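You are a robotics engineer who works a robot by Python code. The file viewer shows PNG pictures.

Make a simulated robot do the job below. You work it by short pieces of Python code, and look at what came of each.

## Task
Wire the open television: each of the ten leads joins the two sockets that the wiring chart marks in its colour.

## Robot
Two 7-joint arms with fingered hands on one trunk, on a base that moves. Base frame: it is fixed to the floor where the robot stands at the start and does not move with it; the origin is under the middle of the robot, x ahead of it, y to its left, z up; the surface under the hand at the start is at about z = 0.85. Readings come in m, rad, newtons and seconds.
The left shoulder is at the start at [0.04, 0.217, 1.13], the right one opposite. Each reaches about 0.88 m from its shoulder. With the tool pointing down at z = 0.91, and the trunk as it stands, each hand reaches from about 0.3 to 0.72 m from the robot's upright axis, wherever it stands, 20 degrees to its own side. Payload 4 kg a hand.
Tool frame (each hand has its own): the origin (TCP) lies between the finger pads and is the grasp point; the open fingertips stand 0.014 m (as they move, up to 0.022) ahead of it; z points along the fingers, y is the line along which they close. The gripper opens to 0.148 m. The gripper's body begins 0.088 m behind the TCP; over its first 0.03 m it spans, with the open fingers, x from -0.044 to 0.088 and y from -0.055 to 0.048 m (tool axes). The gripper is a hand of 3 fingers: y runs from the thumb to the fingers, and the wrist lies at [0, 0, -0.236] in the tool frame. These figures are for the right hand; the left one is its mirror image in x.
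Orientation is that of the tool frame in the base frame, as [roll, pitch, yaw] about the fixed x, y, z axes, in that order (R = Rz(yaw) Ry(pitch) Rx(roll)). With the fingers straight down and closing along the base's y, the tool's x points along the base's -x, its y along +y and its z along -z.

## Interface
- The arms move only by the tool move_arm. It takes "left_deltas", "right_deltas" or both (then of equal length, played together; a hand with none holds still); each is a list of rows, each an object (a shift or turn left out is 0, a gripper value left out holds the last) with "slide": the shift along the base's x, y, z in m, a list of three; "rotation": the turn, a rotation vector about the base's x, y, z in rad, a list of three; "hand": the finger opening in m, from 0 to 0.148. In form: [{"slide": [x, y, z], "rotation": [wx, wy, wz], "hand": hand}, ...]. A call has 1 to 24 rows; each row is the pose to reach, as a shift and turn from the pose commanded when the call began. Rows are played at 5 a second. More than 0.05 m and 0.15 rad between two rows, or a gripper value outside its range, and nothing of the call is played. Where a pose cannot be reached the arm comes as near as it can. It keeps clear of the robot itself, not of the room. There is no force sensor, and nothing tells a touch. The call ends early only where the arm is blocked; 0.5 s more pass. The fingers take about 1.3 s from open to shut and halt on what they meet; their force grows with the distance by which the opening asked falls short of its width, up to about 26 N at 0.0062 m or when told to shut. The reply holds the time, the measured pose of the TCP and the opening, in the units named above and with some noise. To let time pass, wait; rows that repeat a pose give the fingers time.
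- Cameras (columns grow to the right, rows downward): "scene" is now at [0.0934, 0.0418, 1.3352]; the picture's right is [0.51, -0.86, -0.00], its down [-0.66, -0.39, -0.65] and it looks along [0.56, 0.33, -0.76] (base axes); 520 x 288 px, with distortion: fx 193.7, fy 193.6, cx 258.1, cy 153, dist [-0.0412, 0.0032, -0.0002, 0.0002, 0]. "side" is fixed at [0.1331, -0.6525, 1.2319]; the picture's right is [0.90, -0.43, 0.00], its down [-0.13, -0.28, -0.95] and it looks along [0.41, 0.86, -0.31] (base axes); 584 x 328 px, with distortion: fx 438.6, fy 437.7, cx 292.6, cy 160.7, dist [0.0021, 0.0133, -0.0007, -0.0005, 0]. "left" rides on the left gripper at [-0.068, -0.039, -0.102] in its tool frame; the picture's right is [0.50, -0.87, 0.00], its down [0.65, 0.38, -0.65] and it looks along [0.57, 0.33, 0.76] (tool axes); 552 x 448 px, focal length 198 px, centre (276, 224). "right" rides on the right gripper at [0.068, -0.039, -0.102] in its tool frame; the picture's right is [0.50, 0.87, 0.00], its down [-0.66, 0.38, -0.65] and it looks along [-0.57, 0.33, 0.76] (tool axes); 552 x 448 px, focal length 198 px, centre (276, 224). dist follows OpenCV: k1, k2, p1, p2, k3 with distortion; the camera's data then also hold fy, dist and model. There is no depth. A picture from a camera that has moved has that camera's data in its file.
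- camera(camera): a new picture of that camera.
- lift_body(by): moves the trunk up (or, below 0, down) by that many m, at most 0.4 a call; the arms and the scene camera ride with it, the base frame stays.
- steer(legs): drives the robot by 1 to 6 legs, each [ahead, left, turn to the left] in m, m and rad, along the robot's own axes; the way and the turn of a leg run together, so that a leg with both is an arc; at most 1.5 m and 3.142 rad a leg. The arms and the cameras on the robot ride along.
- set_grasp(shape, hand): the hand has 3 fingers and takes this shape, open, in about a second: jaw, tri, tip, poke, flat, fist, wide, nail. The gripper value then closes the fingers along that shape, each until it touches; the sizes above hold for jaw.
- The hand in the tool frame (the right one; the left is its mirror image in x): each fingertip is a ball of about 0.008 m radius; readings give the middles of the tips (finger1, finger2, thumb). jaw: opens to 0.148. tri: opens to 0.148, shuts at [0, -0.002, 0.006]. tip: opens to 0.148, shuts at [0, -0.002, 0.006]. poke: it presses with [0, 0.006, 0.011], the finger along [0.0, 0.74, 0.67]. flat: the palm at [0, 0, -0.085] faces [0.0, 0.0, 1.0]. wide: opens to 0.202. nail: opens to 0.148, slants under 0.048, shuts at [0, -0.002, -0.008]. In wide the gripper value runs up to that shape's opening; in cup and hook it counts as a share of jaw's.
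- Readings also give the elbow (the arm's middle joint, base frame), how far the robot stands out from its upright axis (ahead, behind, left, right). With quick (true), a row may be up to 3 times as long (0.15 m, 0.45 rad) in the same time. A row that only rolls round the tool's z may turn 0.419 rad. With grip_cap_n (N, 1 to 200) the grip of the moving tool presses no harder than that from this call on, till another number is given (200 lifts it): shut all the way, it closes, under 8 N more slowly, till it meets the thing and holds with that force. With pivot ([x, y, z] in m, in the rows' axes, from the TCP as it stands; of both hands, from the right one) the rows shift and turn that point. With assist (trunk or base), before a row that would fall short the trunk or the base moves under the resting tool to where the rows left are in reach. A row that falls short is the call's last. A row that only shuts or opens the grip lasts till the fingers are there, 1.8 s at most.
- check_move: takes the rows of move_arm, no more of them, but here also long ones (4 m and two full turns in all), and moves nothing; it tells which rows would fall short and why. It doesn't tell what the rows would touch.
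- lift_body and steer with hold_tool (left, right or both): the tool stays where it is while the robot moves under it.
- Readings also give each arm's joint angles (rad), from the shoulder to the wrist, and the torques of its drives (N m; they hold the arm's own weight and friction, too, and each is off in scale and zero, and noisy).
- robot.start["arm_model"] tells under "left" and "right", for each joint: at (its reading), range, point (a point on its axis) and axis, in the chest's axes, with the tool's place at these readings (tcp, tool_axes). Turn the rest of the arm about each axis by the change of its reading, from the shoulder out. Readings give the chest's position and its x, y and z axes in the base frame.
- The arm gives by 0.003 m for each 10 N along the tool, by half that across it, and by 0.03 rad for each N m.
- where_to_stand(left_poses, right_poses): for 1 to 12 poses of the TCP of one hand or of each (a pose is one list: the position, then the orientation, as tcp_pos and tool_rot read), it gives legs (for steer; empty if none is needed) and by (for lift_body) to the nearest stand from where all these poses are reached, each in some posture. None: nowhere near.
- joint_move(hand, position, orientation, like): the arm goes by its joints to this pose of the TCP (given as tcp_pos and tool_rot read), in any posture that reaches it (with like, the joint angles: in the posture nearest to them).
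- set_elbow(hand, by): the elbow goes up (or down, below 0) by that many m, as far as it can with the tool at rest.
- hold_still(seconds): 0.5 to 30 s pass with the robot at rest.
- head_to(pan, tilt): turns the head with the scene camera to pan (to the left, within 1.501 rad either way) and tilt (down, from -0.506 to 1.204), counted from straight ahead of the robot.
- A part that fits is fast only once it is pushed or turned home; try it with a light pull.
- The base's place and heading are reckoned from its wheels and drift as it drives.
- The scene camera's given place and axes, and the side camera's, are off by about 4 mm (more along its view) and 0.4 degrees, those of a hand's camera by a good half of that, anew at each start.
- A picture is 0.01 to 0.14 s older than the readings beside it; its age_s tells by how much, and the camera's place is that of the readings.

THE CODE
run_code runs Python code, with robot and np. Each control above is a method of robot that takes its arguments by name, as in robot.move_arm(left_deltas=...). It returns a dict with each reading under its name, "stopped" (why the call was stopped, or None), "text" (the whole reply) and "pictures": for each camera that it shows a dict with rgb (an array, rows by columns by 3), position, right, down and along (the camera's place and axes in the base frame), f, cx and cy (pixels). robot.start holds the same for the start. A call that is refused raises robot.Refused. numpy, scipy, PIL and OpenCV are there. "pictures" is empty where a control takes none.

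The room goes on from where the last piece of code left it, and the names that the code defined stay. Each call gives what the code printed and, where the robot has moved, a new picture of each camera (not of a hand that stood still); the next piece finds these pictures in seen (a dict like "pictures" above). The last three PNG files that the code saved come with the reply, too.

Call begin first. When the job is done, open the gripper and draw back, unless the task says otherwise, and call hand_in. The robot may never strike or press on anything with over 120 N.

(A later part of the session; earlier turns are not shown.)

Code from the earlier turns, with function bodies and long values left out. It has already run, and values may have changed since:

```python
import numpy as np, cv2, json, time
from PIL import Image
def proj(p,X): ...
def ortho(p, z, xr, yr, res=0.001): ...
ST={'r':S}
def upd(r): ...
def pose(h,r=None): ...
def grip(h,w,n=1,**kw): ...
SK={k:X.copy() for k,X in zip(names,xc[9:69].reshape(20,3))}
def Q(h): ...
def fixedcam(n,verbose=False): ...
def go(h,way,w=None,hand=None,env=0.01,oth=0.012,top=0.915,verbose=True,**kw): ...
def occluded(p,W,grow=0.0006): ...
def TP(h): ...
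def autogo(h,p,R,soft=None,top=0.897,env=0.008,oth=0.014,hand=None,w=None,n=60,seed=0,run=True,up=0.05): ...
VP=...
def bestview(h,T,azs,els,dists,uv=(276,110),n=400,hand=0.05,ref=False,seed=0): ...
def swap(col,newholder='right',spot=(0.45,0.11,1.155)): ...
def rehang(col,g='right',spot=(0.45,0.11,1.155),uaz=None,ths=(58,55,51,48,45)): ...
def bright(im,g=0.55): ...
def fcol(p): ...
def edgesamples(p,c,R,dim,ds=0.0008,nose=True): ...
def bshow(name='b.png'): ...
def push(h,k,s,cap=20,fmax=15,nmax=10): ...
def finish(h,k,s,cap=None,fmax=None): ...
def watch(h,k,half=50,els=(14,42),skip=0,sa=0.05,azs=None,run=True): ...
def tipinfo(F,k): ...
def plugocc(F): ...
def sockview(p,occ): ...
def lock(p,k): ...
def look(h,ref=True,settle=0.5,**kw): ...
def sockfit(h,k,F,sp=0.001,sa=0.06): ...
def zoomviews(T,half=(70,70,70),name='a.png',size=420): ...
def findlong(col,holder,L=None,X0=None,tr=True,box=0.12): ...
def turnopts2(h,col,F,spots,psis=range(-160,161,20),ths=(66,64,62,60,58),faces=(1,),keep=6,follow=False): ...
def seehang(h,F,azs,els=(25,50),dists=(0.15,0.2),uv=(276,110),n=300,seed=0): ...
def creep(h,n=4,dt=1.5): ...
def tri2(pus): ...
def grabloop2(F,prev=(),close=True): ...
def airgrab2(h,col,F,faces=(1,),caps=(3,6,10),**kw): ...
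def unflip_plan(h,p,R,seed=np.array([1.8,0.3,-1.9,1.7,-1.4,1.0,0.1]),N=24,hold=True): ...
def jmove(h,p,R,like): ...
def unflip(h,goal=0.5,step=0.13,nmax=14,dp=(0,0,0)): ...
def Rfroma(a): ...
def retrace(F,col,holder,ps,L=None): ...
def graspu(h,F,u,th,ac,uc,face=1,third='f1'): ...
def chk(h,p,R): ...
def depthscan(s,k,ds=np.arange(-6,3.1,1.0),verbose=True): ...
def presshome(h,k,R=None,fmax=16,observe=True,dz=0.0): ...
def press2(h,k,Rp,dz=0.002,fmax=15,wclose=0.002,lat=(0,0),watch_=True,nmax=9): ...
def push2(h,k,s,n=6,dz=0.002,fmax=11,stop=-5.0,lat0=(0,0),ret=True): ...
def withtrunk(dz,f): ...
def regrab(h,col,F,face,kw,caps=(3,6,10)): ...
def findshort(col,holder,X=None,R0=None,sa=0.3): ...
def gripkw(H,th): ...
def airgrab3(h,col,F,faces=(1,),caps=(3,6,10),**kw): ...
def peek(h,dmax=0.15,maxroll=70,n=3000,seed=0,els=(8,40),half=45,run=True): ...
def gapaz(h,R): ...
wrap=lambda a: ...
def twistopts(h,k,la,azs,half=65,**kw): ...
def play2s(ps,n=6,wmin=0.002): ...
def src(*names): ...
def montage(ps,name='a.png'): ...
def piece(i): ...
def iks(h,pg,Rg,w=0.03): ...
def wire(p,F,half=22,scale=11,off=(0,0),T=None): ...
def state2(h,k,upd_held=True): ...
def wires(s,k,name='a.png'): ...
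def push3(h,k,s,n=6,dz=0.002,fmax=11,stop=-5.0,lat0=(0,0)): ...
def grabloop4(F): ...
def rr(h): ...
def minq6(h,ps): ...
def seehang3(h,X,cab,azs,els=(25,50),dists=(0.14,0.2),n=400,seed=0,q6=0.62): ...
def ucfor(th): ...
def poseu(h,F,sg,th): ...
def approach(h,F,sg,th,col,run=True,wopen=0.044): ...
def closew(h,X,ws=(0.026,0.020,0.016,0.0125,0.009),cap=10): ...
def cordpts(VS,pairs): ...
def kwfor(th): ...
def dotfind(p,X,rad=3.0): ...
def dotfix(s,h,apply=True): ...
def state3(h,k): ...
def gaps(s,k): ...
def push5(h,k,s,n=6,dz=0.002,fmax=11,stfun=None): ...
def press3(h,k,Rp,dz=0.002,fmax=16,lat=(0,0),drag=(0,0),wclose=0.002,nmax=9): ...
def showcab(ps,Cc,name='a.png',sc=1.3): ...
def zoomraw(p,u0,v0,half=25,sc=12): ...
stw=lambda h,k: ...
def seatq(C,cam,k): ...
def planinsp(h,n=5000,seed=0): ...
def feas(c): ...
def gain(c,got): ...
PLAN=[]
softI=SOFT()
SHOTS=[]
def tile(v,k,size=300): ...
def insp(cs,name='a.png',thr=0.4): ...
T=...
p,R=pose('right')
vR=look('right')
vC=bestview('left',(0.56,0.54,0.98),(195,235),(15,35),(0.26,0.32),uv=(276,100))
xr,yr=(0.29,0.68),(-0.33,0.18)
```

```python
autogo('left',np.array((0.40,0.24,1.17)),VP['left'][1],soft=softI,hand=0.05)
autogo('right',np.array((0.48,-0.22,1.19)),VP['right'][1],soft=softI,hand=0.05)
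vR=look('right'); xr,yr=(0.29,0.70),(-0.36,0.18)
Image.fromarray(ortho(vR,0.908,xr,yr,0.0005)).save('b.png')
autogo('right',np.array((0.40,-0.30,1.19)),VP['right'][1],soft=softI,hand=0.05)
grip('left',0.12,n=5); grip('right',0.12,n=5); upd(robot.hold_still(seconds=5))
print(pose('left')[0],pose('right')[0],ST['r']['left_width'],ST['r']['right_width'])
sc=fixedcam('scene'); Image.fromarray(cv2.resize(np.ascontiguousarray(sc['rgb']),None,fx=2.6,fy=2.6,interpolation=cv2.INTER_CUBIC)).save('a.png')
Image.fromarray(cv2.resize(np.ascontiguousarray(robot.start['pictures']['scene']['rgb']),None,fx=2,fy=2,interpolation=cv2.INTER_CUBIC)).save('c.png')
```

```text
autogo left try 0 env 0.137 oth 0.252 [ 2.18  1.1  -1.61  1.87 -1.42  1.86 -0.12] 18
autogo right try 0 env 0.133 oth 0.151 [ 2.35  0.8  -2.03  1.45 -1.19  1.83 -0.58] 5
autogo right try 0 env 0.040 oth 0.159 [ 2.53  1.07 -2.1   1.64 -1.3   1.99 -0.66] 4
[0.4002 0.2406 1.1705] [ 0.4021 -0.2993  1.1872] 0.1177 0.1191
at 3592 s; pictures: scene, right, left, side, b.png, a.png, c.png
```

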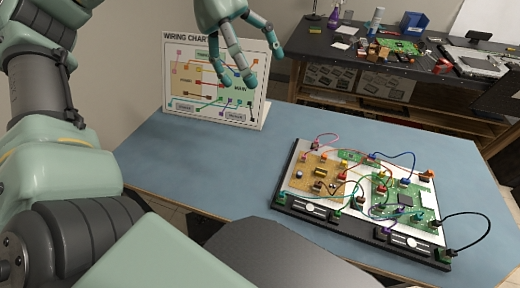

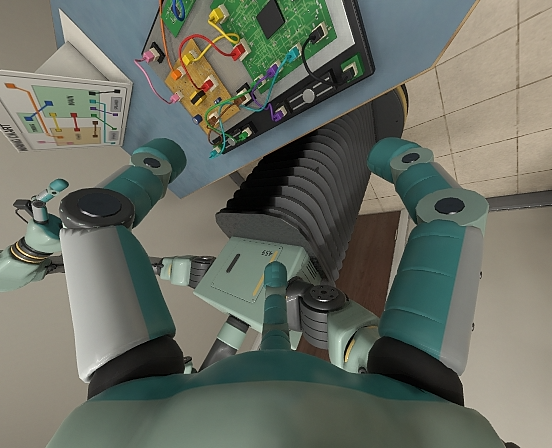

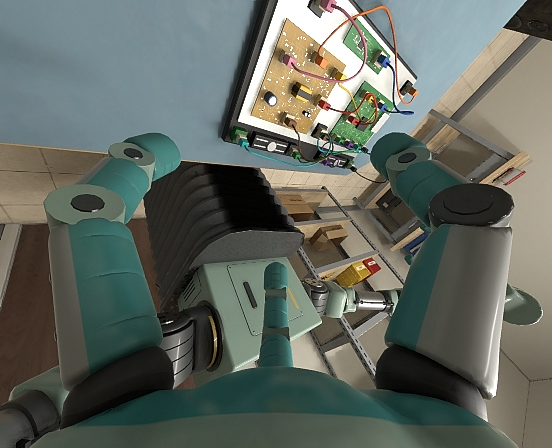

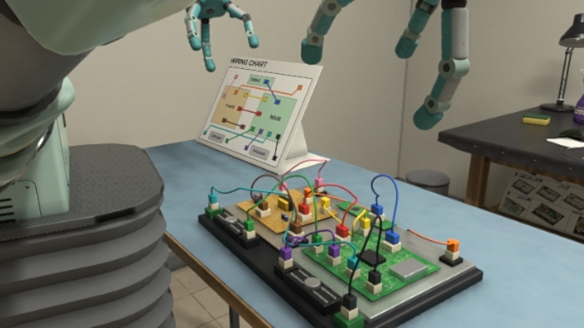

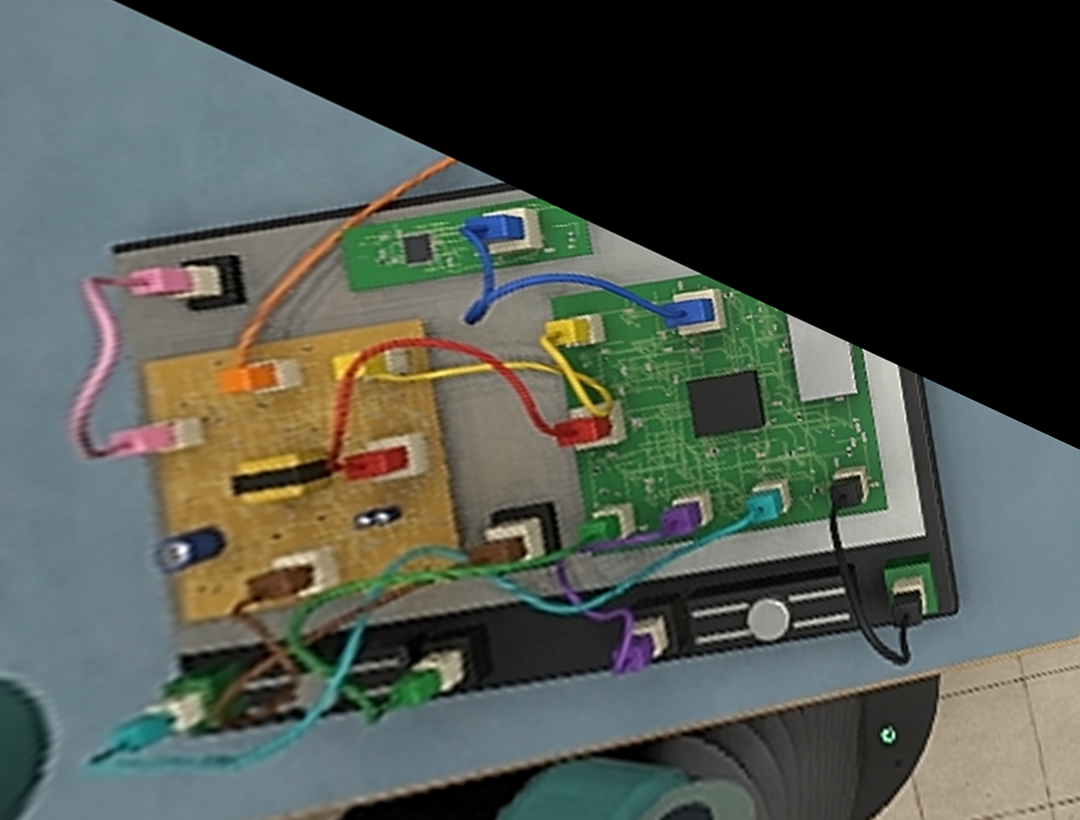

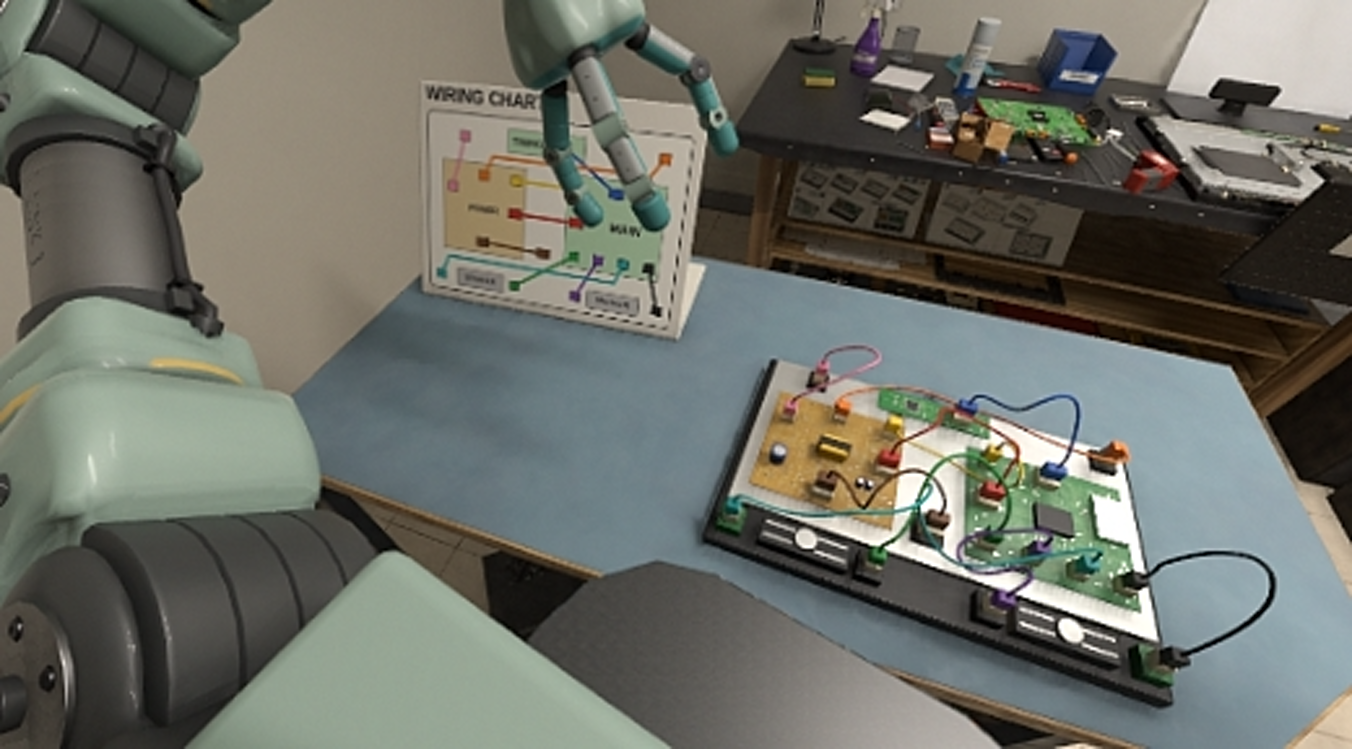

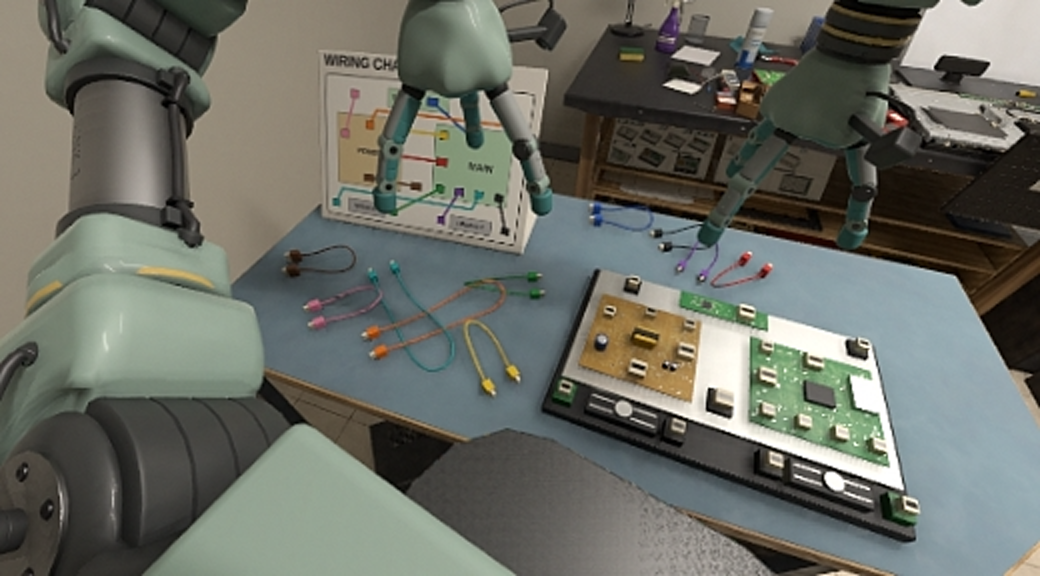

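Request:
hand_in()

```text
Handed in.
```

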